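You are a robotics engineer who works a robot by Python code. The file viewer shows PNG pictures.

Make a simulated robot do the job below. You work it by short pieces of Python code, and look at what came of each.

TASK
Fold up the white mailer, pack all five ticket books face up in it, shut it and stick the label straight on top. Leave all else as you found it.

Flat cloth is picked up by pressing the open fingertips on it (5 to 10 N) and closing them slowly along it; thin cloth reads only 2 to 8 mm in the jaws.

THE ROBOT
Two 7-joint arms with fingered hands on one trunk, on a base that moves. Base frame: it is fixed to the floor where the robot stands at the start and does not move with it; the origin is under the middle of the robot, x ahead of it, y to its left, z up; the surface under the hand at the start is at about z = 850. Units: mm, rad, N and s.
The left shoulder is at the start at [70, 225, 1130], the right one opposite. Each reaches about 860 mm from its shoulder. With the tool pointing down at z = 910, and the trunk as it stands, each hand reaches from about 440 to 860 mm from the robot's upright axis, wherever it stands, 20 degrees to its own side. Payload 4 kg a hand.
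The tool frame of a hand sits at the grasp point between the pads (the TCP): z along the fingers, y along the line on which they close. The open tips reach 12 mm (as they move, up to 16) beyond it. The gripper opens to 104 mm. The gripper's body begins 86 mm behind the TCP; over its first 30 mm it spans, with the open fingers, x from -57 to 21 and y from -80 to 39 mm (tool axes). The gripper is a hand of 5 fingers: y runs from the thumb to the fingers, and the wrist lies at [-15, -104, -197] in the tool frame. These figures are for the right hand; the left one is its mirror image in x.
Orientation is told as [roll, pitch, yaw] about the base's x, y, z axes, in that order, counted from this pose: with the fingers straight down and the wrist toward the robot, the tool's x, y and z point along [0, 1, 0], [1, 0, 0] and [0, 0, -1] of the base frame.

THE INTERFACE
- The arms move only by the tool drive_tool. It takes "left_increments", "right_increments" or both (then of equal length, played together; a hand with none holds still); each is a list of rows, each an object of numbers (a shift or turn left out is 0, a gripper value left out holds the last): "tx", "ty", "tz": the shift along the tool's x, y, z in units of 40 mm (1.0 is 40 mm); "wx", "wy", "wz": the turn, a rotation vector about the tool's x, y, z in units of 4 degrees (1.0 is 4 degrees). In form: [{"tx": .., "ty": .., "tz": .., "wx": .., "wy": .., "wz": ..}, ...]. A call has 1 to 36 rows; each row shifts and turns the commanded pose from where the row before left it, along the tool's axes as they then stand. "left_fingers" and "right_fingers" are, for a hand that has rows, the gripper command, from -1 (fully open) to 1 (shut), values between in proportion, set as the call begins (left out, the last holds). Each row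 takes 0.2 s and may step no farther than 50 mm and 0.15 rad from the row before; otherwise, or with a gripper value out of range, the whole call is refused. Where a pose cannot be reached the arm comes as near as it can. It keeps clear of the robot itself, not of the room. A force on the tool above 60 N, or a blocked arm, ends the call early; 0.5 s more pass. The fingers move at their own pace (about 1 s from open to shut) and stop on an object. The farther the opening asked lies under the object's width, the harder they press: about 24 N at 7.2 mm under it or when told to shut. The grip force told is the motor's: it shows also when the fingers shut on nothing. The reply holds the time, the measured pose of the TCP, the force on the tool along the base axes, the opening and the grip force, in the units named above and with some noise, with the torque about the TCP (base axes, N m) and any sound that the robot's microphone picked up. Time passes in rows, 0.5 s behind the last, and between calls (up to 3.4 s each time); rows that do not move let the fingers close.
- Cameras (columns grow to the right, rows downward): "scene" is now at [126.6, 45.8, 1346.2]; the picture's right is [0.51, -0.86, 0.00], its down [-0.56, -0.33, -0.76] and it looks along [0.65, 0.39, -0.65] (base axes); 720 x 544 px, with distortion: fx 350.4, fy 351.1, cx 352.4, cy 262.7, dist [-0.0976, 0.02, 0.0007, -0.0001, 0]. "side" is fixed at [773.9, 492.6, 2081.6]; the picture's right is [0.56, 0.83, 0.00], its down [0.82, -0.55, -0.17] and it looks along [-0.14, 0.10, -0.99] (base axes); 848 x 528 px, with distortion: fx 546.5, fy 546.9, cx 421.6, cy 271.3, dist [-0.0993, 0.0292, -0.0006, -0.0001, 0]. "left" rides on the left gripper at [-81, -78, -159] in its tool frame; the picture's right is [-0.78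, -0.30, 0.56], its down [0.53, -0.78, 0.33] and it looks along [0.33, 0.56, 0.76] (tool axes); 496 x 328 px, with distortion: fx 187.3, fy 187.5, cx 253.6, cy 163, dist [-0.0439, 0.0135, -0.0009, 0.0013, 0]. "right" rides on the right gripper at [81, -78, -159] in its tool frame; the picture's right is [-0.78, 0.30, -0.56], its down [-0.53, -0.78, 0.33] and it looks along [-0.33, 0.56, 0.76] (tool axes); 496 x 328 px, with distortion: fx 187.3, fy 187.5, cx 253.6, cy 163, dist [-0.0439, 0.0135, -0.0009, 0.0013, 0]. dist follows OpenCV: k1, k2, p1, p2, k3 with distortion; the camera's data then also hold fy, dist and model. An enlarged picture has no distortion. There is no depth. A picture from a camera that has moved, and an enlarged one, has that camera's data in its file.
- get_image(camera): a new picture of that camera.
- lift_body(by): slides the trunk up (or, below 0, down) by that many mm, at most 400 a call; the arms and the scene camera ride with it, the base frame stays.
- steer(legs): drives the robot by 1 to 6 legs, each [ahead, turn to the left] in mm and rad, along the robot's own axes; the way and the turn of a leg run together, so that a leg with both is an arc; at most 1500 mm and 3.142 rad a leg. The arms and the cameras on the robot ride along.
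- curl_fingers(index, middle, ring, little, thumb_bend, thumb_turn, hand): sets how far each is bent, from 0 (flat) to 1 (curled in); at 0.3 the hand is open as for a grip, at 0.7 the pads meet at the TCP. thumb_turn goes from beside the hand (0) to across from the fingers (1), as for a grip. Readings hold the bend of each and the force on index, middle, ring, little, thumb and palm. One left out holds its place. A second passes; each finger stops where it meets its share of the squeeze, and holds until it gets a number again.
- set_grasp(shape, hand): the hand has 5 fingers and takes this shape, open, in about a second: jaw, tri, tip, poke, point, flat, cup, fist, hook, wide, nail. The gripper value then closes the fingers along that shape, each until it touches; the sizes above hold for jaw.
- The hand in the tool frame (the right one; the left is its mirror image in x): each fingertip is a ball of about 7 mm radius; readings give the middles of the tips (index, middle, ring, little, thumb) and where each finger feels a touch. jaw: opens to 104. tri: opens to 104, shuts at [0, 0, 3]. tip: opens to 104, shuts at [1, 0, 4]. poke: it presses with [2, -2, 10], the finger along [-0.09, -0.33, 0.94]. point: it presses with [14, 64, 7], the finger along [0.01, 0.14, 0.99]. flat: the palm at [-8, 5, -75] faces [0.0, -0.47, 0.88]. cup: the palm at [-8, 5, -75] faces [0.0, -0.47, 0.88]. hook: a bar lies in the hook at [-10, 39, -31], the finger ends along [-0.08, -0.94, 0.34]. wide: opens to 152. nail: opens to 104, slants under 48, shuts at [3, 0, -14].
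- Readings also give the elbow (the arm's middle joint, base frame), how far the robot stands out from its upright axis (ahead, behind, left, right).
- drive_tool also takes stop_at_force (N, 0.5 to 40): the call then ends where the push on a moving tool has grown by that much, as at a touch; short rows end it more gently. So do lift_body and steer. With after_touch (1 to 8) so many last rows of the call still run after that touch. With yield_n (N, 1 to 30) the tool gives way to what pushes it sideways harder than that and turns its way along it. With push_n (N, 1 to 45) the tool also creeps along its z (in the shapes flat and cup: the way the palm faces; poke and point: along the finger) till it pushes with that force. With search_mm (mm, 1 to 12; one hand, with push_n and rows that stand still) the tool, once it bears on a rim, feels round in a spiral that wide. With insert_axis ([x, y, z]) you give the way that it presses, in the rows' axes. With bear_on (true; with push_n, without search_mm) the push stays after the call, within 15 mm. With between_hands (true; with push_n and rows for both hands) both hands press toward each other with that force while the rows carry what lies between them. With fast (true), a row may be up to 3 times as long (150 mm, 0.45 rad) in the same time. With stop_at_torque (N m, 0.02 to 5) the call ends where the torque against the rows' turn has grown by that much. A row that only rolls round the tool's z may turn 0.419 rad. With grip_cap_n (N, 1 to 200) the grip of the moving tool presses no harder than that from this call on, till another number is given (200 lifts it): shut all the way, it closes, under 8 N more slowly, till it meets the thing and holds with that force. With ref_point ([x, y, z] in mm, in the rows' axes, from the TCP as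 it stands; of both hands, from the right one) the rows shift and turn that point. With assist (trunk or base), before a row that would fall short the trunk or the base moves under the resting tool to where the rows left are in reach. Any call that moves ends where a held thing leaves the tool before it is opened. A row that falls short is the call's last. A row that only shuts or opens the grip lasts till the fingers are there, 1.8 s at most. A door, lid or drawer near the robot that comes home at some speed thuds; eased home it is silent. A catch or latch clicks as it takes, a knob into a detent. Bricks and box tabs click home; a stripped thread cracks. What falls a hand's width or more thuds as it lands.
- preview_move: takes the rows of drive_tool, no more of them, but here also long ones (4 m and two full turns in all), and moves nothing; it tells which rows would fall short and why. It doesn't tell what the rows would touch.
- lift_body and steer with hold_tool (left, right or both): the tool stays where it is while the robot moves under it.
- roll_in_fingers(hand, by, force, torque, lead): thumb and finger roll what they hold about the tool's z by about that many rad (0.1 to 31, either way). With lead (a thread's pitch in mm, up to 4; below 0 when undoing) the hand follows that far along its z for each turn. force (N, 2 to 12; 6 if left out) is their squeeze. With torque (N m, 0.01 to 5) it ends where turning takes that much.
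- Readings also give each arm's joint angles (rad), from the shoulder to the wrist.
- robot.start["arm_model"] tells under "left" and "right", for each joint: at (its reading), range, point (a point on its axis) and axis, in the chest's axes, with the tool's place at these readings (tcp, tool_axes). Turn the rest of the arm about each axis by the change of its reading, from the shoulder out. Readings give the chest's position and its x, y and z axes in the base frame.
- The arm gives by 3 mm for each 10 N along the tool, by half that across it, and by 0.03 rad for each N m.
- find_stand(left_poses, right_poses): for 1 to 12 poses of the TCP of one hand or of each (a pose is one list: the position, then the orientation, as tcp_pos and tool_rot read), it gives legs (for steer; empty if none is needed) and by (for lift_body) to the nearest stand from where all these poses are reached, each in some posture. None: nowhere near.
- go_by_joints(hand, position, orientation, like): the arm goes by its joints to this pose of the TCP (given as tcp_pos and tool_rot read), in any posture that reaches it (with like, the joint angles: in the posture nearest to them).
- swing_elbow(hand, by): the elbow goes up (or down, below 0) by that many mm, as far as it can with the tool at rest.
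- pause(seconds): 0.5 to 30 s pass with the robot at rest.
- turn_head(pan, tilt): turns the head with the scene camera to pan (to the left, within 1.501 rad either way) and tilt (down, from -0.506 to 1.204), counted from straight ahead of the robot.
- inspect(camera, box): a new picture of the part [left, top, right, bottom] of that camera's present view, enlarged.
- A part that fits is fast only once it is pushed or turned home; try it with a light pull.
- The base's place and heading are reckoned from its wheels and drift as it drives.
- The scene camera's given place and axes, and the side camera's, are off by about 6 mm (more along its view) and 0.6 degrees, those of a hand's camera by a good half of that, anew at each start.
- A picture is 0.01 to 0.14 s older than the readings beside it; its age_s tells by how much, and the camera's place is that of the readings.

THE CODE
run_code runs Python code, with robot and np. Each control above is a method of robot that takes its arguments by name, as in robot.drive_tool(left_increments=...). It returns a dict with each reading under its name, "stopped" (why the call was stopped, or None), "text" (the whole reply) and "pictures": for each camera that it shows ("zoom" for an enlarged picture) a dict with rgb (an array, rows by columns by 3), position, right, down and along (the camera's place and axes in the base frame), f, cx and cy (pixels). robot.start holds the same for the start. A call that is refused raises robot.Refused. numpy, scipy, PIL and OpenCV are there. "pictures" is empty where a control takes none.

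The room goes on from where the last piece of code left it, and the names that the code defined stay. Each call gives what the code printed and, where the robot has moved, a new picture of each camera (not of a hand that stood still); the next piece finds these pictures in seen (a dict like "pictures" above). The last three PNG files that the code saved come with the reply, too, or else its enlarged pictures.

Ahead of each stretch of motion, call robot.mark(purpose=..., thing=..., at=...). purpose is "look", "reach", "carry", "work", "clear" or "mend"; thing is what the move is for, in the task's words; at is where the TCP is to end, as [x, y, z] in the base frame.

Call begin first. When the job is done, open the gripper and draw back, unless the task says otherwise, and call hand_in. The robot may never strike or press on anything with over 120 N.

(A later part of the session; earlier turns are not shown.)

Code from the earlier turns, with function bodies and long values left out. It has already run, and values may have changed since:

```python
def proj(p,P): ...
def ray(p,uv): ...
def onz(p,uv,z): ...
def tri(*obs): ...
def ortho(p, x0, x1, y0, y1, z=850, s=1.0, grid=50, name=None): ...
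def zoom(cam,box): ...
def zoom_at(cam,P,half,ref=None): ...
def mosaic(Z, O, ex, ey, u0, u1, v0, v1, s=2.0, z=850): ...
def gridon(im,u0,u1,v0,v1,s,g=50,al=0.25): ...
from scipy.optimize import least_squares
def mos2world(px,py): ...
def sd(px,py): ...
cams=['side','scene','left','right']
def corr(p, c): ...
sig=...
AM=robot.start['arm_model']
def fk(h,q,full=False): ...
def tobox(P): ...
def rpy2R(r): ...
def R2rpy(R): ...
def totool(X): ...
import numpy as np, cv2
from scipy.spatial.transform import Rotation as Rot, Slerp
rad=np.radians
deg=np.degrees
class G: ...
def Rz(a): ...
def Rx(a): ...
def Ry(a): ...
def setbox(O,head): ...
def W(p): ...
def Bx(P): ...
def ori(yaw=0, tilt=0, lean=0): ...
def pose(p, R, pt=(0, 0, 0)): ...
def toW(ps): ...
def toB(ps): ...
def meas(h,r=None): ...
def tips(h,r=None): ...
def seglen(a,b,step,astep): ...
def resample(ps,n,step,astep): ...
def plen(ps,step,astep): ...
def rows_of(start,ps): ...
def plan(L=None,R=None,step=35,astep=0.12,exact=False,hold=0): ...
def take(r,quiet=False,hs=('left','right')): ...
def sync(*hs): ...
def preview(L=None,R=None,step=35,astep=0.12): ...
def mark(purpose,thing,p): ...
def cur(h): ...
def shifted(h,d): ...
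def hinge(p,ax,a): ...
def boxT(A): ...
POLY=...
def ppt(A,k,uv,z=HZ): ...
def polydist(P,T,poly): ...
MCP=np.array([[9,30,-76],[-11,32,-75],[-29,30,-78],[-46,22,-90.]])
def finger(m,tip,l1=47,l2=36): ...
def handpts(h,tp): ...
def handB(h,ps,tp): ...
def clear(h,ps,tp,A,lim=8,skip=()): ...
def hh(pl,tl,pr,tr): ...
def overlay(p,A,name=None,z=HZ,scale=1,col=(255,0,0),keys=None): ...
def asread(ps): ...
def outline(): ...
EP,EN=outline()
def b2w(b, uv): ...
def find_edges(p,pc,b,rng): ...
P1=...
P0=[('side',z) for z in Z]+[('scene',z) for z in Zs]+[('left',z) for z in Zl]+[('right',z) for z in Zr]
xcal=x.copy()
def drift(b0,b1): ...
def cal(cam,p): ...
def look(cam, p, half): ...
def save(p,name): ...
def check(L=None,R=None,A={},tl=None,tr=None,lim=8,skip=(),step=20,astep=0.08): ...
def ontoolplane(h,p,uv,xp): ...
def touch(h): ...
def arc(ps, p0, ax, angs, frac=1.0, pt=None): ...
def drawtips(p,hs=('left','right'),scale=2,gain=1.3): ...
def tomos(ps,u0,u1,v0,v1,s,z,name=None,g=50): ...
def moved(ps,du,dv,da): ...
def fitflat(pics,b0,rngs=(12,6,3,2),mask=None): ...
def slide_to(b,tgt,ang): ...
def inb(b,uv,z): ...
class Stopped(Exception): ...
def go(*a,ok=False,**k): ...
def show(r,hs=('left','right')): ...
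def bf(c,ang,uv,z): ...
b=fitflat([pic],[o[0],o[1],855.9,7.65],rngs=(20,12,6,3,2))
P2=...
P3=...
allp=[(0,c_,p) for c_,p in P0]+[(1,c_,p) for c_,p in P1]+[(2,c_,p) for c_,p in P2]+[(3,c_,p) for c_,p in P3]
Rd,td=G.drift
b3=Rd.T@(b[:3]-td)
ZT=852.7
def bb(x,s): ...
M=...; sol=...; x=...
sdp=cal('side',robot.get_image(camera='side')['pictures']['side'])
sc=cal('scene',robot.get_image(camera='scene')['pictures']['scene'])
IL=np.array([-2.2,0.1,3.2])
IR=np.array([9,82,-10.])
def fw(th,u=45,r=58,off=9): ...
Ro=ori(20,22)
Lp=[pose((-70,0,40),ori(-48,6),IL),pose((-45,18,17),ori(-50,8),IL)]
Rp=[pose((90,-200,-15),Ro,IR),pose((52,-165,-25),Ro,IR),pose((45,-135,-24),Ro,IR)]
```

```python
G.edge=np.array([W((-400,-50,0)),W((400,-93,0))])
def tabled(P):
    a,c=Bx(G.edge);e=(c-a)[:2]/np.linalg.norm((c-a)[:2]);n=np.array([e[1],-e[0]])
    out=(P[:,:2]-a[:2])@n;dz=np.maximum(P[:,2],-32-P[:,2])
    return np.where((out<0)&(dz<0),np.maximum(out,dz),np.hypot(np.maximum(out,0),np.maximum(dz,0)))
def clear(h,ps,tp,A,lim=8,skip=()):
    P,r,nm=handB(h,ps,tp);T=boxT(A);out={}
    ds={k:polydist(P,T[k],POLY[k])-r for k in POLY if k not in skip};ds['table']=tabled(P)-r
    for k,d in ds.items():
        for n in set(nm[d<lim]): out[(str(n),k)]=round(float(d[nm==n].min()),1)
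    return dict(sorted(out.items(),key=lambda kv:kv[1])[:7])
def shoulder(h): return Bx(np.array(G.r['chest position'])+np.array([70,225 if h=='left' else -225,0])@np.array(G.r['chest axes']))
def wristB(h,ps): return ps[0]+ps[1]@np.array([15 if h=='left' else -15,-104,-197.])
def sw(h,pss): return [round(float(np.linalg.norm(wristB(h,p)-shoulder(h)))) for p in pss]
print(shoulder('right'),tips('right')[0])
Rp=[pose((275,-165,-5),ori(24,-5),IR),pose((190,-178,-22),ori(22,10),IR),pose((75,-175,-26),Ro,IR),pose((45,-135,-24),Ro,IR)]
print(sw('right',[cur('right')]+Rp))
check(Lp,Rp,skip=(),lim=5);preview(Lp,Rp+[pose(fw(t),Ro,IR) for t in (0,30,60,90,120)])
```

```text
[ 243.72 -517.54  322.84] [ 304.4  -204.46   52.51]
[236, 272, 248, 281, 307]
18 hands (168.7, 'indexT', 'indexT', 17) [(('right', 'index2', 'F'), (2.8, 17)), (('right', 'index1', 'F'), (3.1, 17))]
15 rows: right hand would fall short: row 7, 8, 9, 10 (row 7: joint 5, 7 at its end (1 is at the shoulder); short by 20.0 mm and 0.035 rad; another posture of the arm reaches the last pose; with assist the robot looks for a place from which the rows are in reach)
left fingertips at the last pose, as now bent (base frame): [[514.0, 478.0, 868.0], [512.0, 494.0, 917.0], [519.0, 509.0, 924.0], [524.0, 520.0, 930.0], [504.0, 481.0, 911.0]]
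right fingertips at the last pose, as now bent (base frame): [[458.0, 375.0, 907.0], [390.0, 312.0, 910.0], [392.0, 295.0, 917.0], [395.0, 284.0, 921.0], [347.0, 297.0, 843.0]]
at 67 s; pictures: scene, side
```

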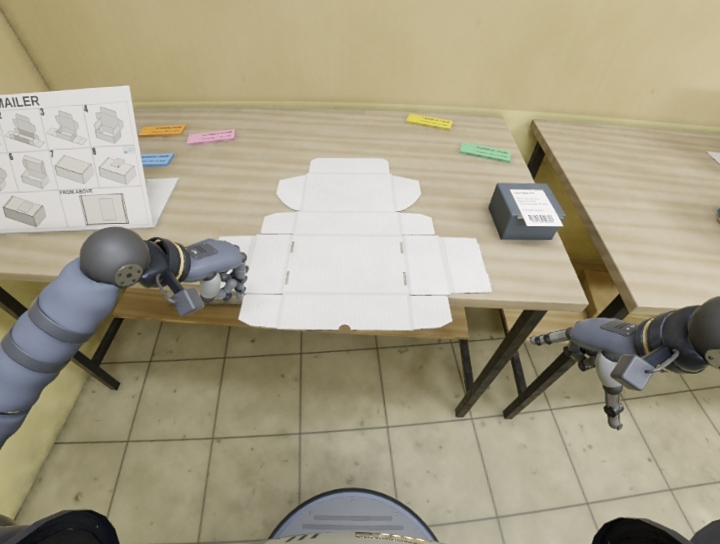

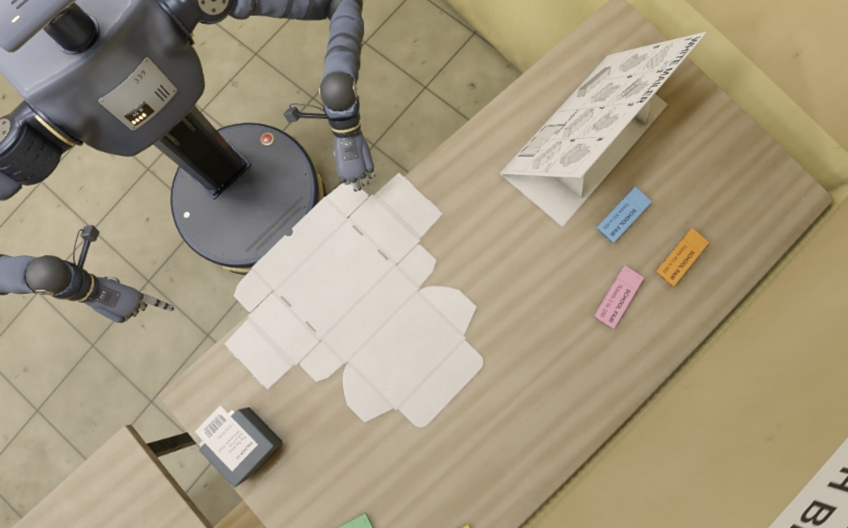

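```python
def chest(): return np.array(G.r['chest position']),np.array(G.r['chest axes'])
def fkB(h,q,ch=None):
    c,A=ch or chest();P,Rt,pts,_=fk(h,q,True);return toB((c+P@A,A.T@Rt)),Bx(c+pts@A)
def ik(h,ps,q0,ch=None,w=0.02,it=60):
    c,A=ch or chest();P,Rt=toW(ps);P=A@(P-c);Rt=A@Rt;q=np.array(q0,float);lo,hi=np.array(AM[h]['range']).T
    for _ in range(it):
        p,R_,pts,axs=fk(h,q,True);e=np.r_[(P-p)/300,Rot.from_matrix(Rt@R_.T).as_rotvec()]
        if np.linalg.norm(e)<3e-4: break
        J=np.r_[np.cross(axs,p-pts).T/300,axs.T];free=np.ones(7,bool)
        for _ in range(3):
            dq=np.zeros(7);Jf=J[:,free];dq[free]=Jf.T@np.linalg.solve(Jf@Jf.T+w*w*np.eye(6),e)
            bad=((q>=hi-0.021)&(dq>0))|((q<=lo+0.021)&(dq<0))
            if not bad.any(): break
            free&=~bad
        q=np.clip(q+dq*min(1,0.3/max(abs(dq).max(),1e-9)),lo+0.02,hi-0.02)
    return q,np.linalg.norm(e)
def postures(h,ps,n=30,ch=None,seed=0):
    lo,hi=np.array(AM[h]['range']).T;rs=np.random.RandomState(seed);out=[]
    for _ in range(n):
        q,e=ik(h,ps,lo+(hi-lo)*(0.15+0.7*rs.rand(7)),ch)
        if e<2e-3: out.append((np.minimum(q-lo,hi-q).min(),q,fkB(h,q,ch)[1][3]))
    return sorted(out,key=lambda t:-t[0])
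qR=np.array(G.r['right_joint angles']);print(qR,Bx(G.r['right_elbow']),G.r['left_joint angles'])
for ps in (cur('right'),Rp[1],Rp[-1]):
    print('--')
    for m,q,e in postures('right',ps,40)[:7]: print(round(m,2),q,e)
```

```text
[ 1.92  1.76 -2.08  2.51 -1.93  1.17 -2.65] [ 569.92 -558.36  299.6 ] [0.372, 0.862, -0.379, 2.204, 0.948, -1.302, 0.148]
--
--
0.04 [ 0.84  1.35 -1.76  2.47 -0.19 -0.85  1.43] [ 562.25 -455.03  259.51]
0.04 [ 0.6   1.36 -1.51  2.47 -0.15 -0.84  1.35] [ 562.41 -468.07  249.52]
0.04 [ 0.24  1.34 -1.13  2.47 -0.1  -0.83  1.24] [ 560.84 -488.36  233.51]
0.04 [-0.47 -0.11  0.27  2.47  0.51 -1.32 -0.62] [ 212.45 -648.74   20.94]
0.04 [-0.47 -0.09  0.26  2.47  0.51 -1.31 -0.6 ] [ 218.69 -650.55   21.15]
0.04 [ 0.09  1.31 -0.96  2.47 -0.07 -0.82  1.18] [ 559.08 -499.06  224.82]
0.04 [-0.55  0.63 -0.05  2.47  0.39 -0.96  0.16] [ 436.23 -641.23   83.99]
--
0.24 [ 0.45  0.76 -1.42  2.27 -0.43 -1.16  1.3 ] [ 456.57 -406.83   95.33]
0.24 [ 0.42  0.75 -1.39  2.27 -0.43 -1.16  1.28] [ 455.74 -412.34   91.96]
0.24 [ 0.38  0.75 -1.35  2.27 -0.42 -1.14  1.25] [ 454.34 -420.05   87.33]
0.24 [ 0.13  0.67 -1.07  2.27 -0.41 -1.05  1.03] [ 436.2  -475.39   57.29]
0.24 [-0.46 -0.01 -0.35  2.27 -0.07 -0.8  -0.12] [ 232.95 -648.49   19.4 ]
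0.24 [-0.44  0.04 -0.38  2.27 -0.1  -0.81 -0.03] [ 250.04 -642.59   16.79]
0.24 [-0.42  0.1  -0.42  2.27 -0.13 -0.82  0.06] [ 267.96 -635.31   14.8 ]
at 67 s; pictures: none, as the robot has not moved
```

```python
def jsim(h,q0,q1,A={},n=12,lim=25):
    for t in np.linspace(0,1,n+1):
        ps,pts=fkB(h,q0+(q1-q0)*t);P,r,nm=handB(h,ps,G.r[h+'_fingertips'])
        print(round(t,2),'tcp',ps[0].round(),'wrist',pts[5].round(),'elb',pts[3].round(),list(clear(h,ps,G.r[h+'_fingertips'],A,lim).items())[:2],'minv',(P[:,1]-r).min().round())
tg=pose((110,-190,-15),ori(22,15),IR)
q1,e=ik('right',tg,[0.6,0.9,-1.4,2.3,-0.3,-1.1,1.2]);print(q1,e)
jsim('right',qR,q1)
```

```text
[ 0.5   1.06 -1.52  2.49 -0.34 -1.13  1.34] 0.003014403046720792
0.0 tcp [ 339. -277.   62.] wrist [ 370. -322.  279.] elb [ 571. -558.  299.] [] minv -376.0
0.08 tcp [ 272. -282.   66.] wrist [ 361. -319.  268.] elb [ 573. -542.  309.] [] minv -372.0
0.17 tcp [ 212. -285.   83.] wrist [ 351. -316.  255.] elb [ 574. -524.  314.] [] minv -370.0
0.25 tcp [ 163. -280.  108.] wrist [ 340. -315.  241.] elb [ 574. -505.  315.] [] minv -369.0
0.33 tcp [ 130. -266.  134.] wrist [ 328. -316.  226.] elb [ 573. -486.  312.] [] minv -370.0
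0.42 tcp [ 112. -244.  153.] wrist [ 315. -319.  210.] elb [ 570. -469.  304.] [] minv -373.0
0.5 tcp [ 108. -219.  157.] wrist [ 302. -324.  195.] elb [ 567. -453.  293.] [] minv -377.0
0.58 tcp [ 113. -196.  145.] wrist [ 288. -330.  179.] elb [ 562. -440.  277.] [] minv -384.0
0.67 tcp [ 122. -183.  117.] wrist [ 274. -339.  164.] elb [ 556. -430.  258.] [] minv -393.0
0.75 tcp [ 131. -182.   78.] wrist [ 260. -350.  150.] elb [ 549. -424.  237.] [] minv -404.0
0.83 tcp [ 139. -195.   35.] wrist [ 246. -363.  137.] elb [ 541. -422.  214.] [] minv -421.0
0.92 tcp [ 144. -221.   -8.] wrist [ 232. -377.  126.] elb [ 532. -425.  190.] [] minv -436.0
1.0 tcp [ 147. -257.  -47.] wrist [ 218. -392.  117.] elb [ 522. -433.  165.] [] minv -446.0
at 67 s; pictures: none, as the robot has not moved
```

```python
def gj(h,ps,like):
    a=asread(ps);r=robot.go_by_joints(hand=h,position=a[:3],orientation=a[3:],like=[float(v) for v in like]);G.cmd[h]=toW(ps);take(r,hs=(h,));sync();print(r[h+'_joint angles'],Bx(r[h+'_elbow']));return r
tg=pose((60,-182,-22),Ro,IR)
q1,e=ik('right',tg,[0.45,0.8,-1.4,2.3,-0.4,-1.1,1.3]);print(q1,e)
jsim('right',qR,q1,n=8)
mark('reach','white mailer',tg[0])
gj('right',tg,q1)
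IR=np.array(G.r['right_fingertips'][0]);print(IR)
Rp=[pose((45,-135,-25),Ro,IR)]
mark('reach','white mailer',Lp[-1][0])
go(Lp,Rp,step=30);sync()
print(tips('left')[0],tips('right')[0])
mark('work','white mailer',cur('left')[0]-[0,0,8])
go(L=[shifted('left',(0,0,-4))]*6,exact=True,push_n=16,bear_on=True)
print(tips('left')[0],touch('left'))
```

```text
[ 0.33  0.83 -1.45  2.37 -0.56 -1.2   1.33] 0.00018950313339852694
0.0 tcp [ 339. -277.   62.] wrist [ 370. -322.  279.] elb [ 571. -558.  299.] [] minv -376.0
0.12 tcp [ 242. -278.   68.] wrist [ 354. -312.  259.] elb [ 574. -523.  314.] [] minv -365.0
0.25 tcp [ 160. -272.   96.] wrist [ 334. -305.  233.] elb [ 573. -486.  314.] [] minv -359.0
0.38 tcp [ 106. -251.  129.] wrist [ 310. -305.  204.] elb [ 567. -451.  300.] [] minv -359.0
0.5 tcp [  84. -216.  142.] wrist [ 284. -312.  173.] elb [ 556. -422.  272.] [] minv -365.0
0.62 tcp [  82. -185.  120.] wrist [ 255. -326.  143.] elb [ 541. -405.  234.] [] minv -380.0
0.75 tcp [  89. -176.   68.] wrist [ 225. -347.  117.] elb [ 523. -401.  189.] [] minv -400.0
0.88 tcp [  93. -198.    1.] wrist [ 195. -373.   96.] elb [ 500. -412.  142.] [] minv -427.0
1.0 tcp [  93. -247.  -62.] wrist [ 166. -402.   82.] elb [ 474. -439.   99.] [] minv -456.0
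t 72.1 stopped: None
right tcp [  92.55 -246.61  -63.  ] F [0.12 0.08 0.7 ] ff [0.1, 0.0, 0.0, 0.1, 0.0, 0.0] gap 137.9 err [-0.63  0.23 -1.01]
[0.307, 0.824, -1.424, 2.36, -0.567, -1.178, 1.316] [ 470.6  -445.49   97.2 ]
[  8.9  82.2 -11.5]
t 74.2 stopped: None
left tcp [-47.57  19.31  20.5 ] F [-0.39 -0.43 -0.1 ] ff [0.0, 0.1, 0.0, 0.0, 0.0, 0.0] gap 0.3 err [-0.73 -0.03  0.35]
right tcp [  78.6  -199.47  -65.6 ] F [0.59 0.39 0.9 ] ff [0.1, 0.0, 0.0, 0.0, 0.0, 0.1] gap 137.9 err [0.65 0.06 0.86]
[-45.34  18.05  16.99] [  46.1  -134.85  -23.94]
t 75.5 stopped: None
left tcp [-47.44  20.41  12.9 ] F [ 1.    0.92 16.5 ] ff [16.4, 0.1, 0.1, 0.0, 0.0, 0.0] gap 0.3 err [ 0.12  1.1  -3.6 ]
[-45.84  19.03  10.11] ['left_touch: [[-5.1, 3.6, 10.6], -, -, -, -]']
at 76 s; pictures: scene, right, left, side
```

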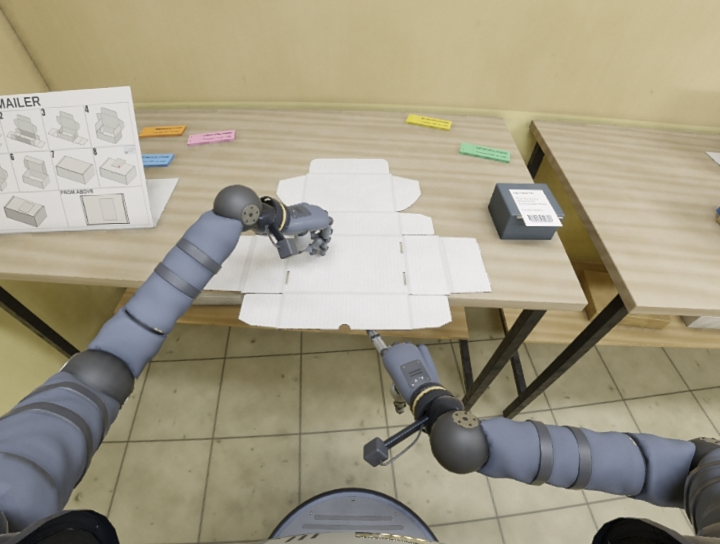

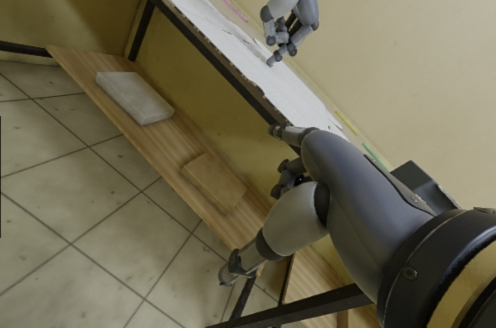

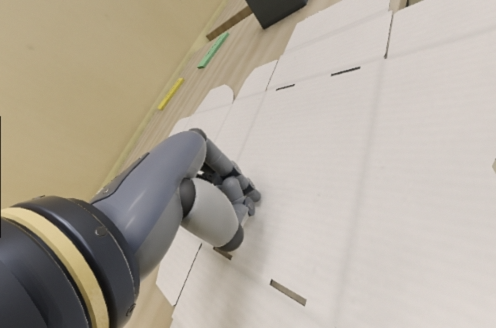

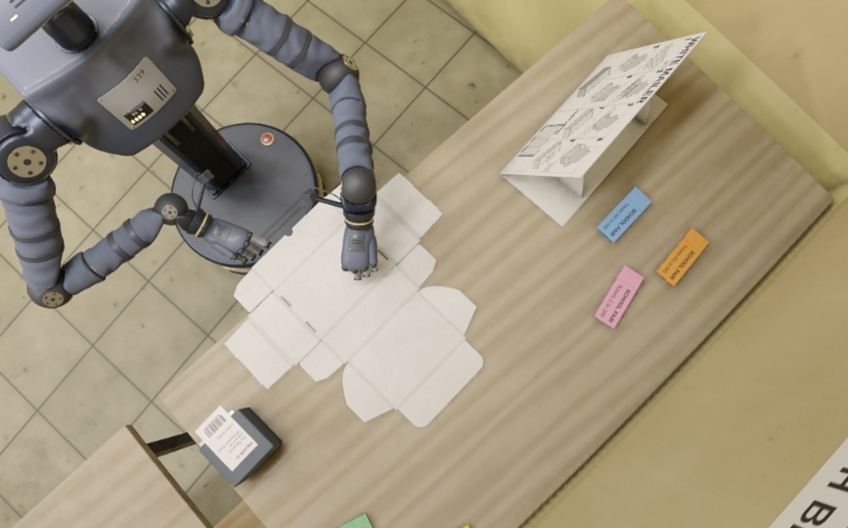

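```python
for a in (90,105,120,130): print(a,clear('left',cur('left'),G.r['left_fingertips'],{'F':a},lim=25,skip=('base',)))
Rp=[pose(fw(t),Ro,IR) for t in (-5,5,15,30,45)]
mark('work','white mailer',Rp[-1][0])
go(R=Rp,step=10,hold=2);print(tips('right')[0],touch('right'))
Rp=[pose(fw(t),Ro,IR) for t in (60,75,90)]
mark('work','white mailer',Rp[-1][0])
go(R=Rp,step=10,hold=2);print(tips('right')[0],touch('right'))
```

```text
90 {('indexT', 'table'): 3.1, ('index2', 'table'): 14.3}
105 {('indexT', 'table'): 3.1, ('index2', 'table'): 14.3}
120 {('indexT', 'table'): 3.1, ('index2', 'table'): 14.3, ('th0', 'F'): 22.2}
130 {('indexT', 'table'): 3.1, ('index2', 'table'): 14.3, ('th0', 'F'): 16.2, ('th1', 'F'): 20.5}
t 77.8 stopped: None
right tcp [  79.54 -190.37   -5.1 ] F [-1.03 -2.04 -5.6 ] ff [4.4, 0.0, 0.0, 0.0, 0.0, 0.0] gap 133.6 err [ 1.59 -1.47  0.41]
[  47.3  -127.25   31.54] ['right_touch: [[8.5, 76.7, -28.8], -, -, -, -]']
t 79.8 stopped: None
right tcp [  77.7  -151.93   19.  ] F [ 1.38 -3.24 -0.2 ] ff [3.8, 0.0, 0.0, 0.0, 0.0, 0.1] gap 126.7 err [-0.26 -1.4   1.16]
[ 47.16 -93.69  49.69] ['right_touch: [[3.1, 79.4, -2.2], -, -, -, -]']
at 80 s; pictures: scene, right, side
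```

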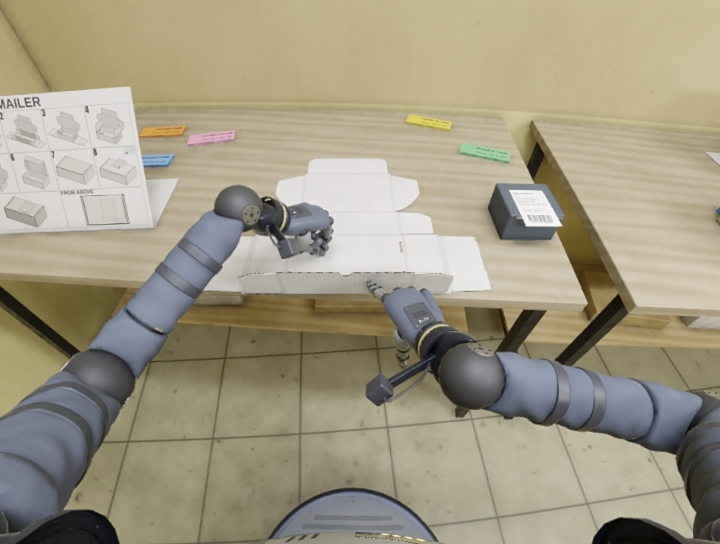

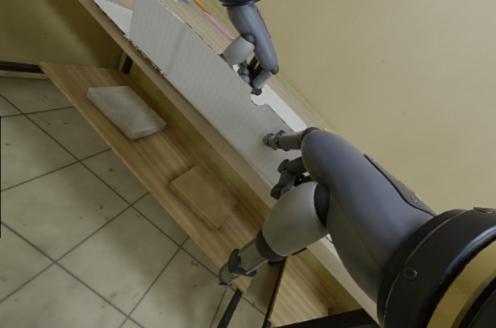

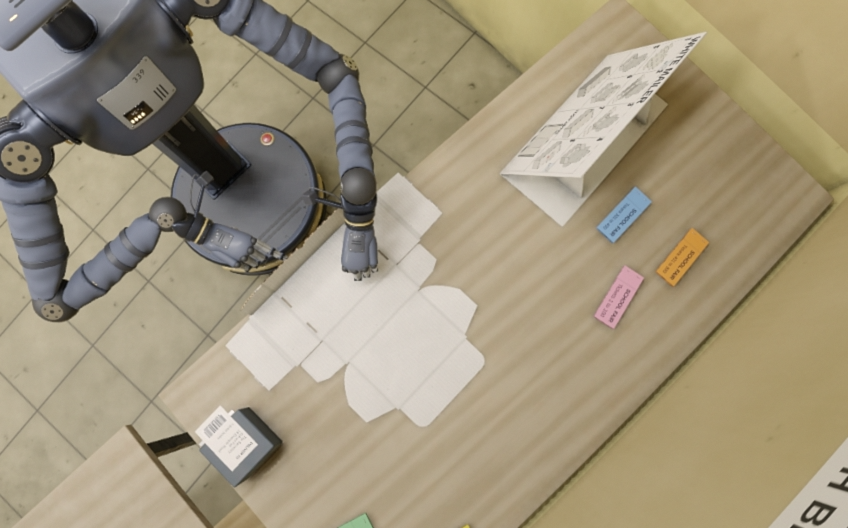

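```python
Rp=[pose(fw(t,r=62),Ro,IR) for t in (100,110,120,128)]
mark('work','white mailer',Rp[-1][0])
go(R=Rp,step=10,hold=2);print(tips('right')[0],touch('right'))
s1=look('side',(0,-20,30),110);overlay(s1,{'F':120},'a.png',z=1.3,keys=['F','FeR','FeL','oR','oL','iR','iL'])
```

```text
t 81.7 stopped: None
right tcp [  79.25 -112.85   16.6 ] F [ 1.11 -2.06  1.2 ] ff [2.7, 0.0, 0.0, 0.1, 0.1, 0.0] gap 131.6 err [ 1.3  -2.4   2.36]
[ 43.83 -52.84  52.63] ['right_touch: [[10.0, 85.3, -4.8], -, -, -, -]']
at 82 s; pictures: scene, right, side, a.png
```

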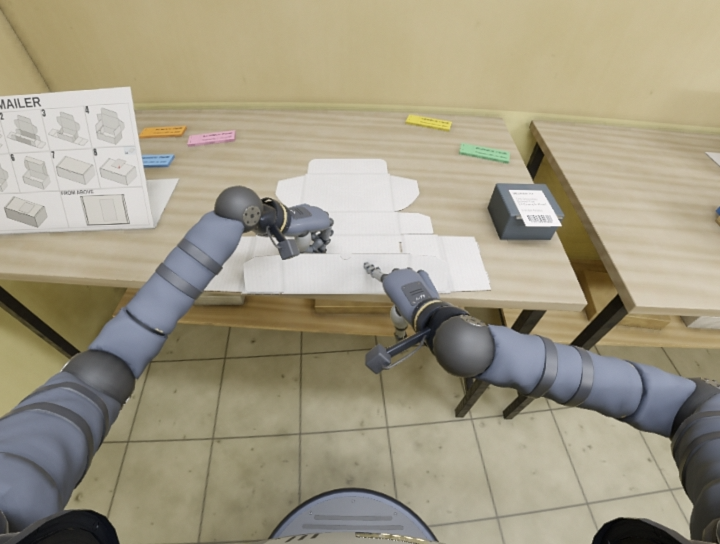

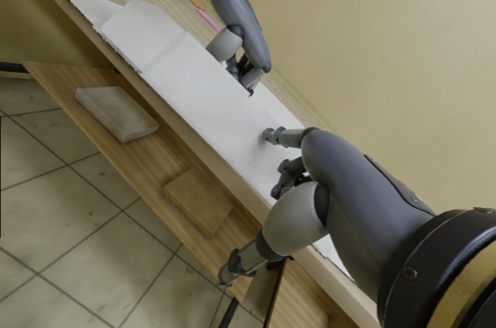

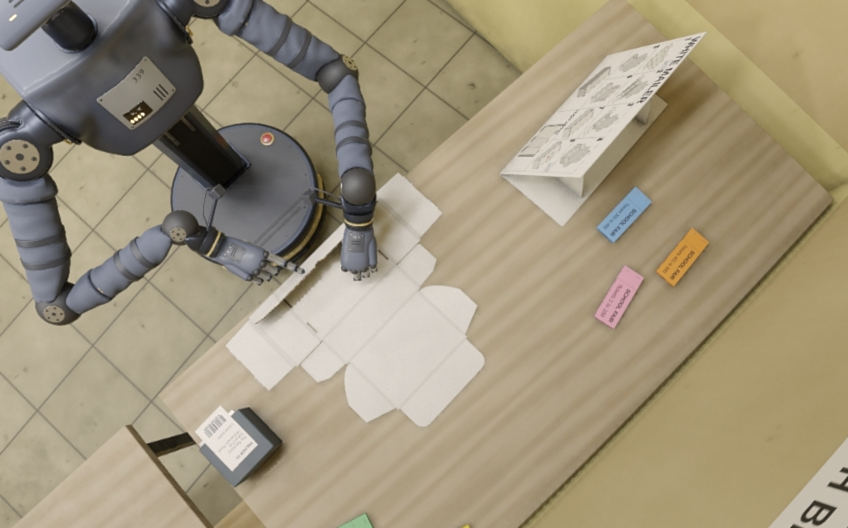

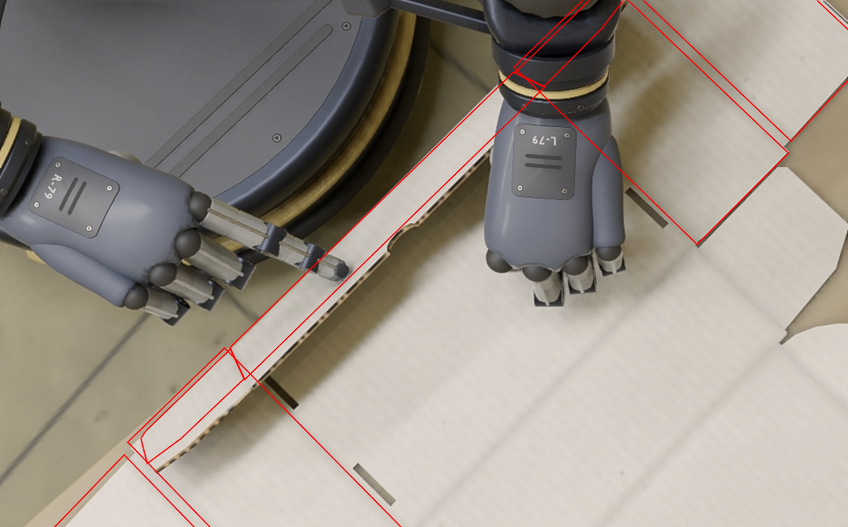

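```python
Rp=[pose((48,-85,62),Ro,IR),pose((52,-118,58),Ro,IR)]
mark('clear','white mailer',Rp[-1][0])
go(R=Rp,step=16);print(tips('right')[0],touch('right'))
s1=look('side',(0,-20,30),110);overlay(s1,{'F':90},'a.png',z=1.3,keys=['F','FeR','FeL','oR','oL','iR','iL'])
s2=look('scene',(60,-60,30),90);overlay(s2,{'F':90},'b.png',z=1.3,keys=['F','FeR','FeL','oR','oL','iR','iL'])
```

```text
t 84.1 stopped: None
right tcp [  86.21 -181.22   15.9 ] F [-0.25  0.26  0.1 ] ff [0.0, 0.1, 0.0, 0.1, 0.0, 0.0] gap 138.1 err [ 1.25  1.31 -0.64]
[  52.65 -114.93   59.47] []
at 84 s; pictures: scene, right, side, a.png, b.png
```

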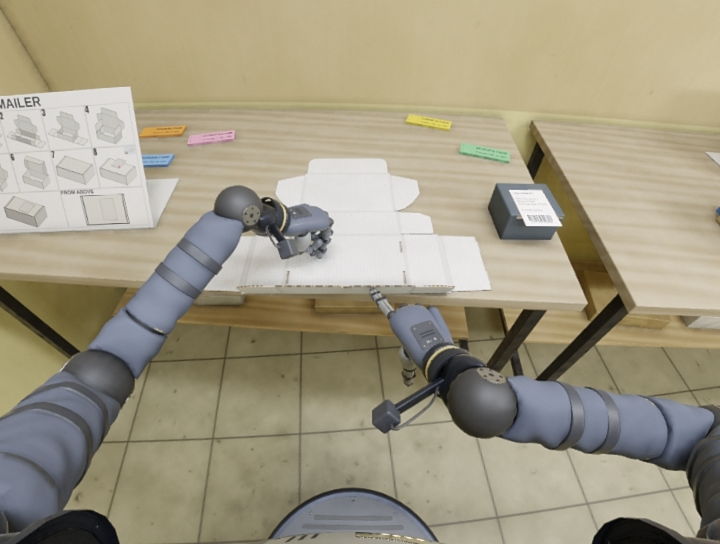

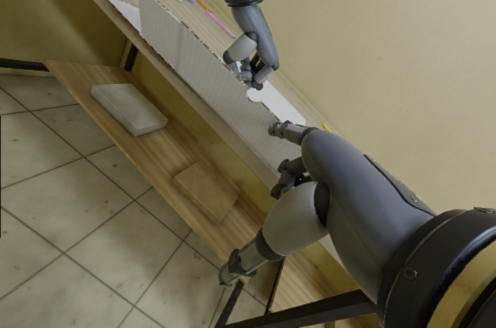

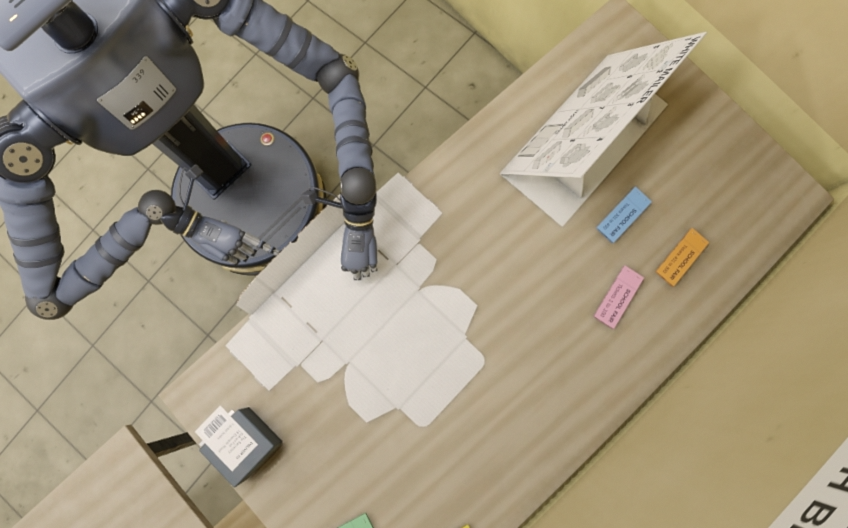

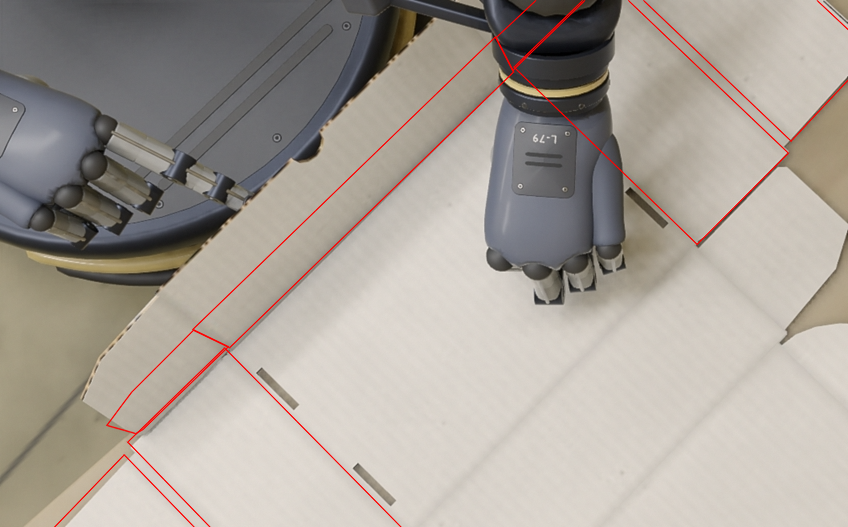

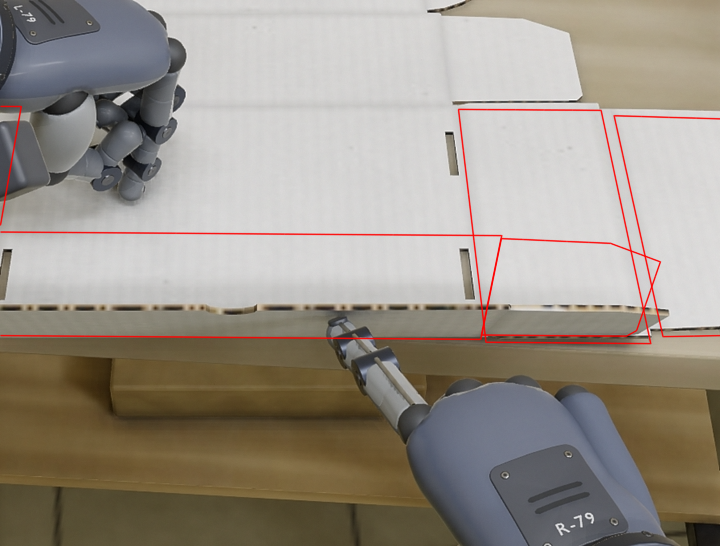

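```python
def fitA(picks,A0,free,pose_free=False,z=1.3,verbose=True):
    # picks: (picture, panel, flat point, pixel); pose_free also frees du, dv, turn of the box
    def mk(x):
        A=dict(A0);A.update(zip(free,x));d=x[len(free):] if pose_free else (0,0,0);return A,d
    def f(x):
        A,d=mk(x);r=[]
        for p,k,uv,px in picks:
            P=W(Rz(d[2])@ppt(A,k,uv,z)+[d[0],d[1],0]);r+=list((proj(p,P)-px)*np.linalg.norm(P-p['position'])/p['f'])
        return np.r_[r,0.003*(x[:len(free)]-[A0.get(k,0) for k in free])]
    s=least_squares(f,[A0.get(k,0.) for k in free]+([0,0,0] if pose_free else []));A,d=mk(s.x)
    if verbose: print({k:round(float(A[k]),1) for k in free},'pose',np.round(d,1),'res mm',np.round(np.linalg.norm(s.fun[:2*len(picks)].reshape(-1,2),axis=1),1))
    return A,d
A,d=fitA([(s1,'F',(11,-154),(298,158)),(s1,'F',(-11,-154),(320,133)),(s1,'FeR',(191,-136.7),(84,398)),(s1,'FeR',(166.5,-149.3),(100,353)),
 (s1,'base',(114.6,-41),(277,388)),(s1,'base',(114.6,41),(374,484)),(s1,'base',(-114.6,41),(646,207))],{'F':70},['F','FeR'],True)
A,d=fitA([(s2,'F',(11,-154),(257,307)),(s2,'F',(-11,-154),(207,307)),(s2,'FeR',(191,-136.7),(668,314)),
 (s2,'base',(114.6,-41),(466,274)),(s2,'base',(114.6,41),(451,153)),(s2,'base',(-114.6,-41),(5,275))],{'F':70},['F'],True)
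print(G.r['text'][-200:])
```

```text
{'F': 63.5, 'FeR': 0.5} pose [-0.6  1.7  0.3] res mm [1.9 1.8 1.3 2.2 1.1 0.8 1.1]
{'F': 62.0} pose [0.1 2.4 0.7] res mm [0.2 0.7 0.7 0.2 0.3 0.4]

stands out: [659.0, 270.0, 423.0, 514.0]
chest position: [-69.1, 292.4, 1174.0]
chest axes: [[0.9808, 0.1948, 0.002], [-0.1949, 0.9808, 0.0006], [-0.0019, -0.001, 1.0]]
head pan, tilt: [0.002, 0.852]
at 84 s; pictures: none, as the robot has not moved
```

```python
for a in (135,145,155,165,175): print(a,clear('left',cur('left'),G.r['left_fingertips'],{'F':a},lim=25,skip=('base',)))
s3=cal('right',zoom('right',[200,0,330,150]));save(drawtips(s3),'a.png')
```

```text
135 {('indexT', 'table'): 5.7, ('th0', 'F'): 15.8, ('index2', 'table'): 16.5, ('th1', 'F'): 17.3, ('thumbT', 'F'): 24.8}
145 {('indexT', 'table'): 5.7, ('th1', 'F'): 14.5, ('index2', 'table'): 16.5, ('thumbT', 'F'): 17.5, ('th0', 'F'): 20.6, ('index1', 'F'): 21.3, ('index2', 'F'): 21.4}
155 {('indexT', 'table'): 5.7, ('index2', 'F'): 13.0, ('index2', 'table'): 16.5, ('thumbT', 'F'): 18.3, ('index1', 'F'): 18.4, ('th1', 'F'): 20.3, ('indexT', 'F'): 20.6}
165 {('indexT', 'table'): 5.7, ('index2', 'F'): 7.8, ('indexT', 'F'): 9.1, ('index2', 'table'): 16.5, ('index1', 'F'): 23.4}
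175 {('indexT', 'F'): 5.6, ('indexT', 'table'): 5.7, ('index2', 'F'): 13.1, ('index2', 'table'): 16.5}
at 84 s; pictures: a.png
```

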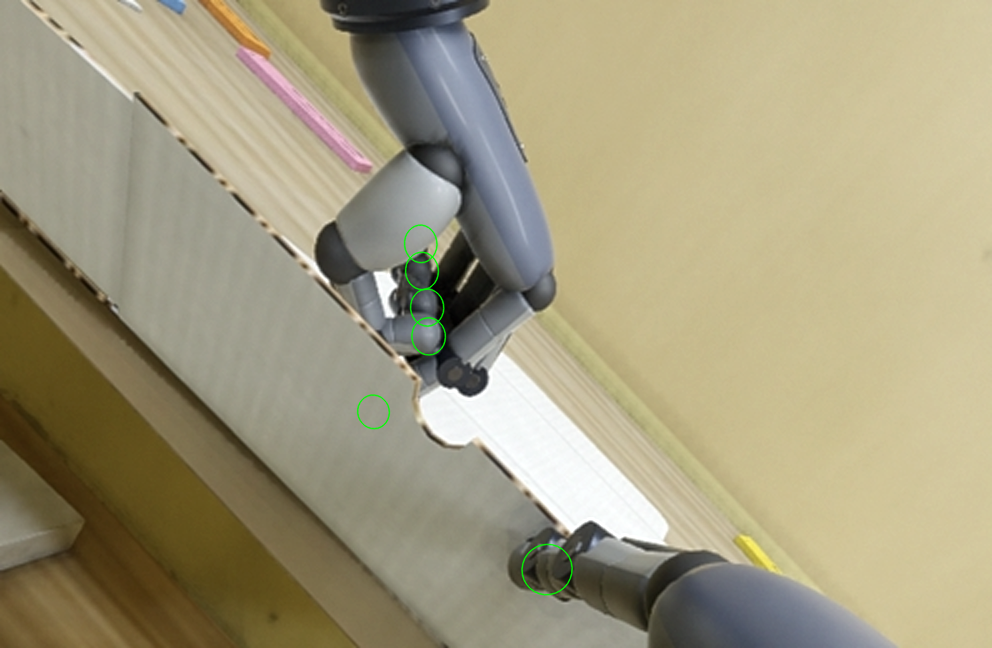

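```python
print(ontoolplane('left',s3,[(340/2,252/2),(383/2,332/2),(437/2,162/2),(541/2,290/2),(452/2,372/2),(428/2,336/2)],-3))
s4=cal('left',zoom('left',[160,150,280,270]));save(drawtips(s4),'a.png')
s5=look('scene',tips('left')[4],45);save(drawtips(s5,scale=1),'b.png')
```

```text
[[ -3.   -48.1  -53.28]
 [ -3.   -19.52 -33.72]
 [ -3.   -29.56 -96.13]
 [ -3.    31.72 -77.65]
 [ -3.    15.68 -31.63]
 [ -3.    -1.67 -40.55]]
at 84 s; pictures: a.png, b.png
```

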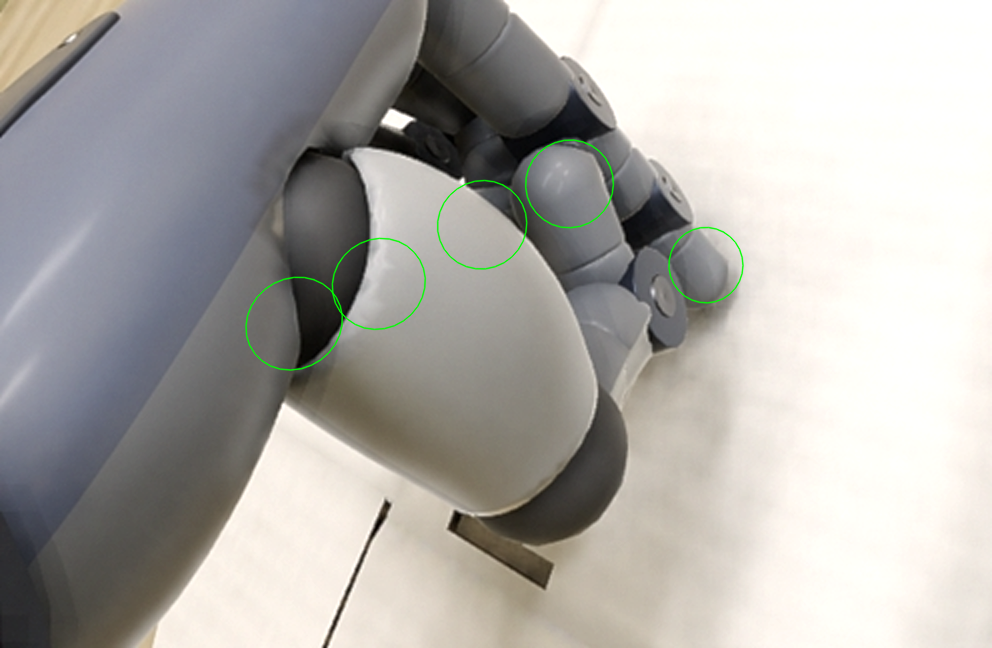

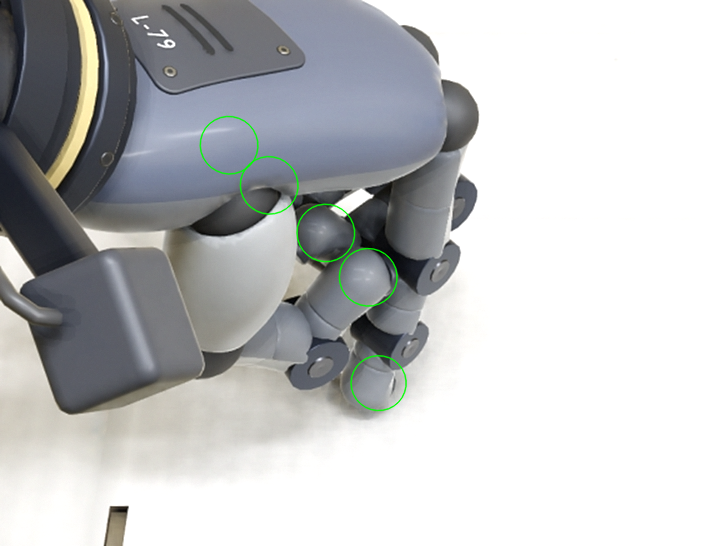

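```python
def handpts(h,tp):
    s=np.array([1,1,1.]) if h=='right' else np.array([-1,1,1.]);tp=np.array(tp,float)*s
    C=[];Wr=np.array([-15,-104,-197.]);Fl=Wr+np.array([0,60,80])
    C+=[('wrist',Wr,Wr,50),('flange',Wr,Wr+[0,42,56],41),('cam',np.array([83,-84,-170.]),np.array([83,-84,-170.]),24),('strut',Wr+[0,30,35],np.array([83,-84,-170.]),12)]
    for i,n in enumerate(['index','middle','ring','little']):
        C.append(('palm',Fl+[(1.5-i)*9,0,-4],MCP[i]-[0,8,6],16));pp=finger(MCP[i],tp[i],*((47,36) if i<3 else (44,35)))
        e=(tp[i]-pp)/np.linalg.norm(tp[i]-pp)
        C+=[(n+'1',MCP[i],pp,9.5),(n+'2',pp,tp[i]-13*e,8.5),(n+'T',tp[i],tp[i],7)]
    tb=np.array([0,-25,-90.]);m=np.array([0,-44,-55.])
    if tp[4][0]>20: m=tb+(tp[4]-tb)*0.42
    d=tp[4]-m;L=np.linalg.norm(d);e=d/L;x=min((34**2-24**2+L*L)/(2*L),34*max(1,L/58));n=-np.cross(e,[1,0,0]);n/=np.linalg.norm(n)
    ip=m+e*x+n*np.sqrt(max(34**2-x*x,0))
    C+=[('th0',tb,tb+0.7*(m-tb),16),('thM',m,m,12),('th1',m,ip,10),('th2',ip,tp[4],7.5),('thumbT',tp[4],tp[4],7.5)]
    P=[];r=[];nm=[]
    for n,a,b,rr in C:
        k=max(1,int(np.linalg.norm(b-a)/6)+1)
        for t in np.linspace(0,1,k): P.append((a+(b-a)*t)*s);r.append(rr);nm.append(n)
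    return np.array(P),np.array(r),np.array(nm)
setbox(W((0,2,0)),G.head+0.3)
for a in (125,135,145,155,165,175): print(a,clear('left',cur('left'),G.r['left_fingertips'],{'F':a},lim=25,skip=('base',)))
P,r_,nm=handpts('left',G.r['left_fingertips']);print(P[nm=='th2'][0])
```

```text
125 {('th0', 'F'): 4.9, ('thM', 'F'): 5.5, ('indexT', 'table'): 5.7, ('th1', 'F'): 7.5, ('index2', 'table'): 16.5, ('thM', 'FeL'): 23.5, ('th0', 'FeL'): 24.4}
135 {('thM', 'F'): -3.8, ('th1', 'F'): -1.8, ('th0', 'F'): 2.1, ('indexT', 'table'): 5.7, ('index2', 'table'): 16.5, ('th2', 'F'): 19.0, ('thM', 'FeL'): 19.9}
145 {('th1', 'F'): -3.7, ('thM', 'F'): 2.1, ('indexT', 'table'): 5.7, ('th2', 'F'): 6.2, ('th0', 'F'): 9.4, ('thumbT', 'F'): 15.3, ('index2', 'table'): 16.5}
155 {('th1', 'F'): -4.1, ('th2', 'F'): -1.6, ('indexT', 'table'): 5.7, ('index2', 'F'): 11.2, ('thM', 'F'): 14.8, ('index2', 'table'): 16.5, ('thumbT', 'F'): 16.7}
165 {('th1', 'F'): 5.5, ('indexT', 'table'): 5.7, ('index2', 'F'): 6.1, ('indexT', 'F'): 7.6, ('th2', 'F'): 8.0, ('index2', 'table'): 16.5, ('index1', 'F'): 22.4}
175 {('indexT', 'F'): 4.0, ('indexT', 'table'): 5.7, ('index2', 'F'): 12.0, ('index2', 'table'): 16.5, ('th1', 'F'): 18.8, ('th2', 'F'): 21.3}
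[ -3.52 -22.96 -28.52]
at 84 s; pictures: none, as the robot has not moved
```

```python
sync()
mark('reach','white mailer',cur('left')[0]+[5,33,0])
go(L=[shifted('left',(2,6,18)),shifted('left',(5,33,13))],step=14);sync('left')
print(tips('left')[0])
mark('work','white mailer',cur('left')[0]-[0,0,6])
go(L=[shifted('left',(0,0,-2))]*6,exact=True,push_n=16,bear_on=True)
IR=np.array(G.r['right_fingertips'][0])
Rp=[pose(fw(t,r=62),ori(20,22-12*(t-70)/92),IR) for t in (70,85,100,115,130,145,155,162)]
print(clear('right',Rp[-1],G.r['right_fingertips'],{'F':160},lim=12),hh(cur('left'),G.r['left_fingertips'],Rp[-1],G.r['right_fingertips']))
mark('work','white mailer',Rp[-1][0])
go(R=Rp,step=12,hold=2);print(tips('right')[0],touch('right'))
s1=look('side',(0,-20,30),110);overlay(s1,{'F':155},'a.png',z=1.3,keys=['F','FeR','FeL','oR','oL','iR','iL'])
```

```text
t 85.4 stopped: None
left tcp [-45.69  49.47  13.8 ] F [ 0.16  0.27 -0.1 ] ff [0.0, 0.0, 0.0, 0.1, 0.0, 0.0] gap 0.3 err [ -3.37   0.58 -10.6 ]
[-43.84  47.77  10.71]
t 86.7 stopped: None
left tcp [-45.35  49.6   13.4 ] F [ 1.45  0.1  16.9 ] ff [16.5, 0.0, 0.1, 0.0, 0.0, 0.1] gap 0.3 err [0.33 0.13 1.6 ]
{('indexT', 'F'): -0.9, ('index2', 'F'): 8.7} (93.2, 'index1', 'indexT')
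t 89.4 stopped: None
right tcp [ 78.48 -95.61  11.  ] F [ 3.58 -9.74  9.  ] ff [13.1, 0.0, 0.0, 0.1, 0.1, 0.1] gap 147.4 err [-3.24 -2.57  6.72]
[ 37.51 -19.68  49.7 ] ['right_touch: [[11.2, 93.8, -15.6], -, -, -, -]']
at 89 s; pictures: scene, right, left, side, a.png
```

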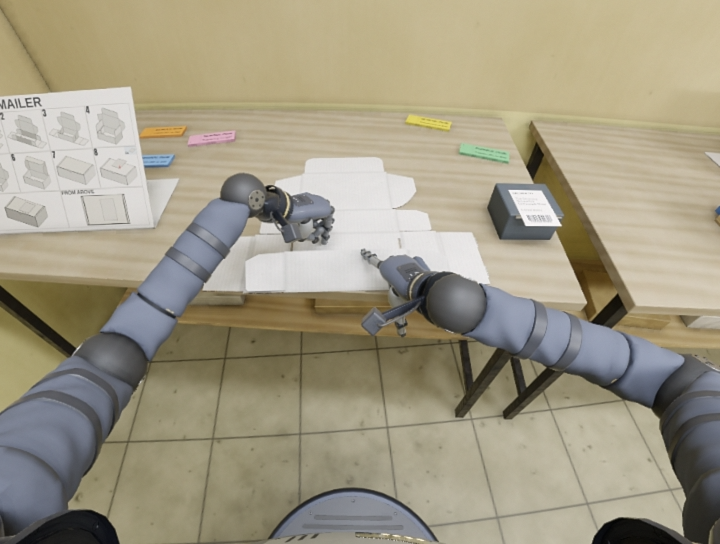

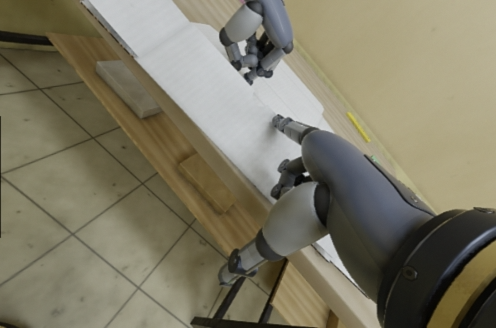

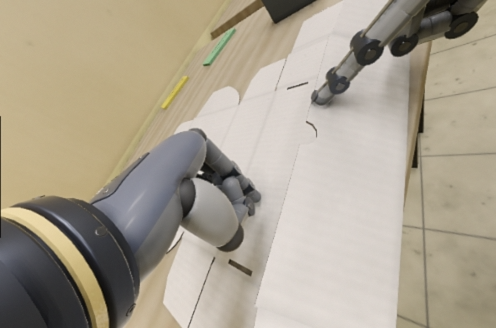

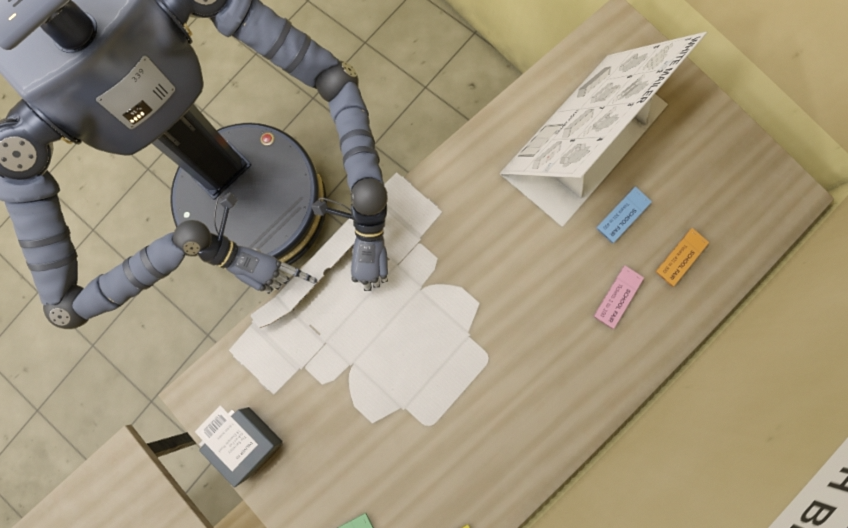

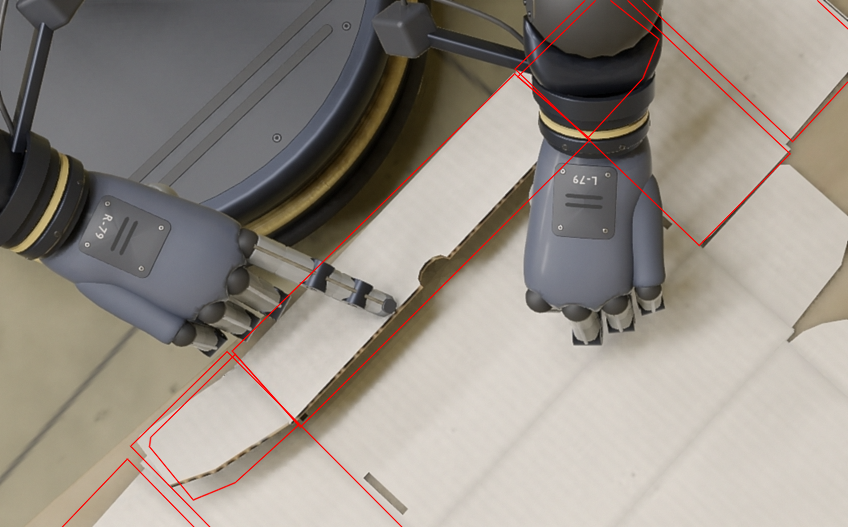

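```python
s2=look('scene',(60,-60,30),90);save(s2,'b.png')
A,d=fitA([(s1,'F',(11,-154),(422,287)),(s1,'F',(-11,-154),(448,261)),(s1,'FeR',(191,-136.7),(175,486)),(s1,'FeR',(166.5,-149.3),(236,466)),(s1,'F',(118.3,-154),(303,420)),
 (s1,'base',(114.6,41),(385,494)),(s1,'oL',(-199,78.6),(790,152)),(s1,'K',(-118.3,154.5),(791,335))],{'F':140},['F','FeR'],True)
Rp=[pose(fw(t,r=66),ori(20,14),IR) for t in (145,125,105,85)]+[pose((50,-112,68),ori(20,14),IR)]
mark('clear','white mailer',Rp[-1][0])
go(R=Rp,step=16);print(tips('right')[0],touch('right'))
s1=look('side',(0,-20,30),110);overlay(s1,{'F':90},'a.png',z=1.3,keys=['F','FeR','FeL','oR','oL','iR','iL'])
```

```text
{'F': 144.8, 'FeR': -12.4} pose [-1.3  4.4  1.2] res mm [3.5 4.  1.6 8.7 4.5 3.  2.2 2.9]
t 91.3 stopped: None
right tcp [  84.93 -183.71   38.  ] F [ 0.19 -0.55  0.  ] ff [0.0, 0.0, 0.1, 0.0, 0.0, 0.1] gap 148.1 err [-1.12 -1.29  0.29]
[  41.19 -109.77   80.49] []
at 91 s; pictures: scene, right, side, b.png, a.png
```

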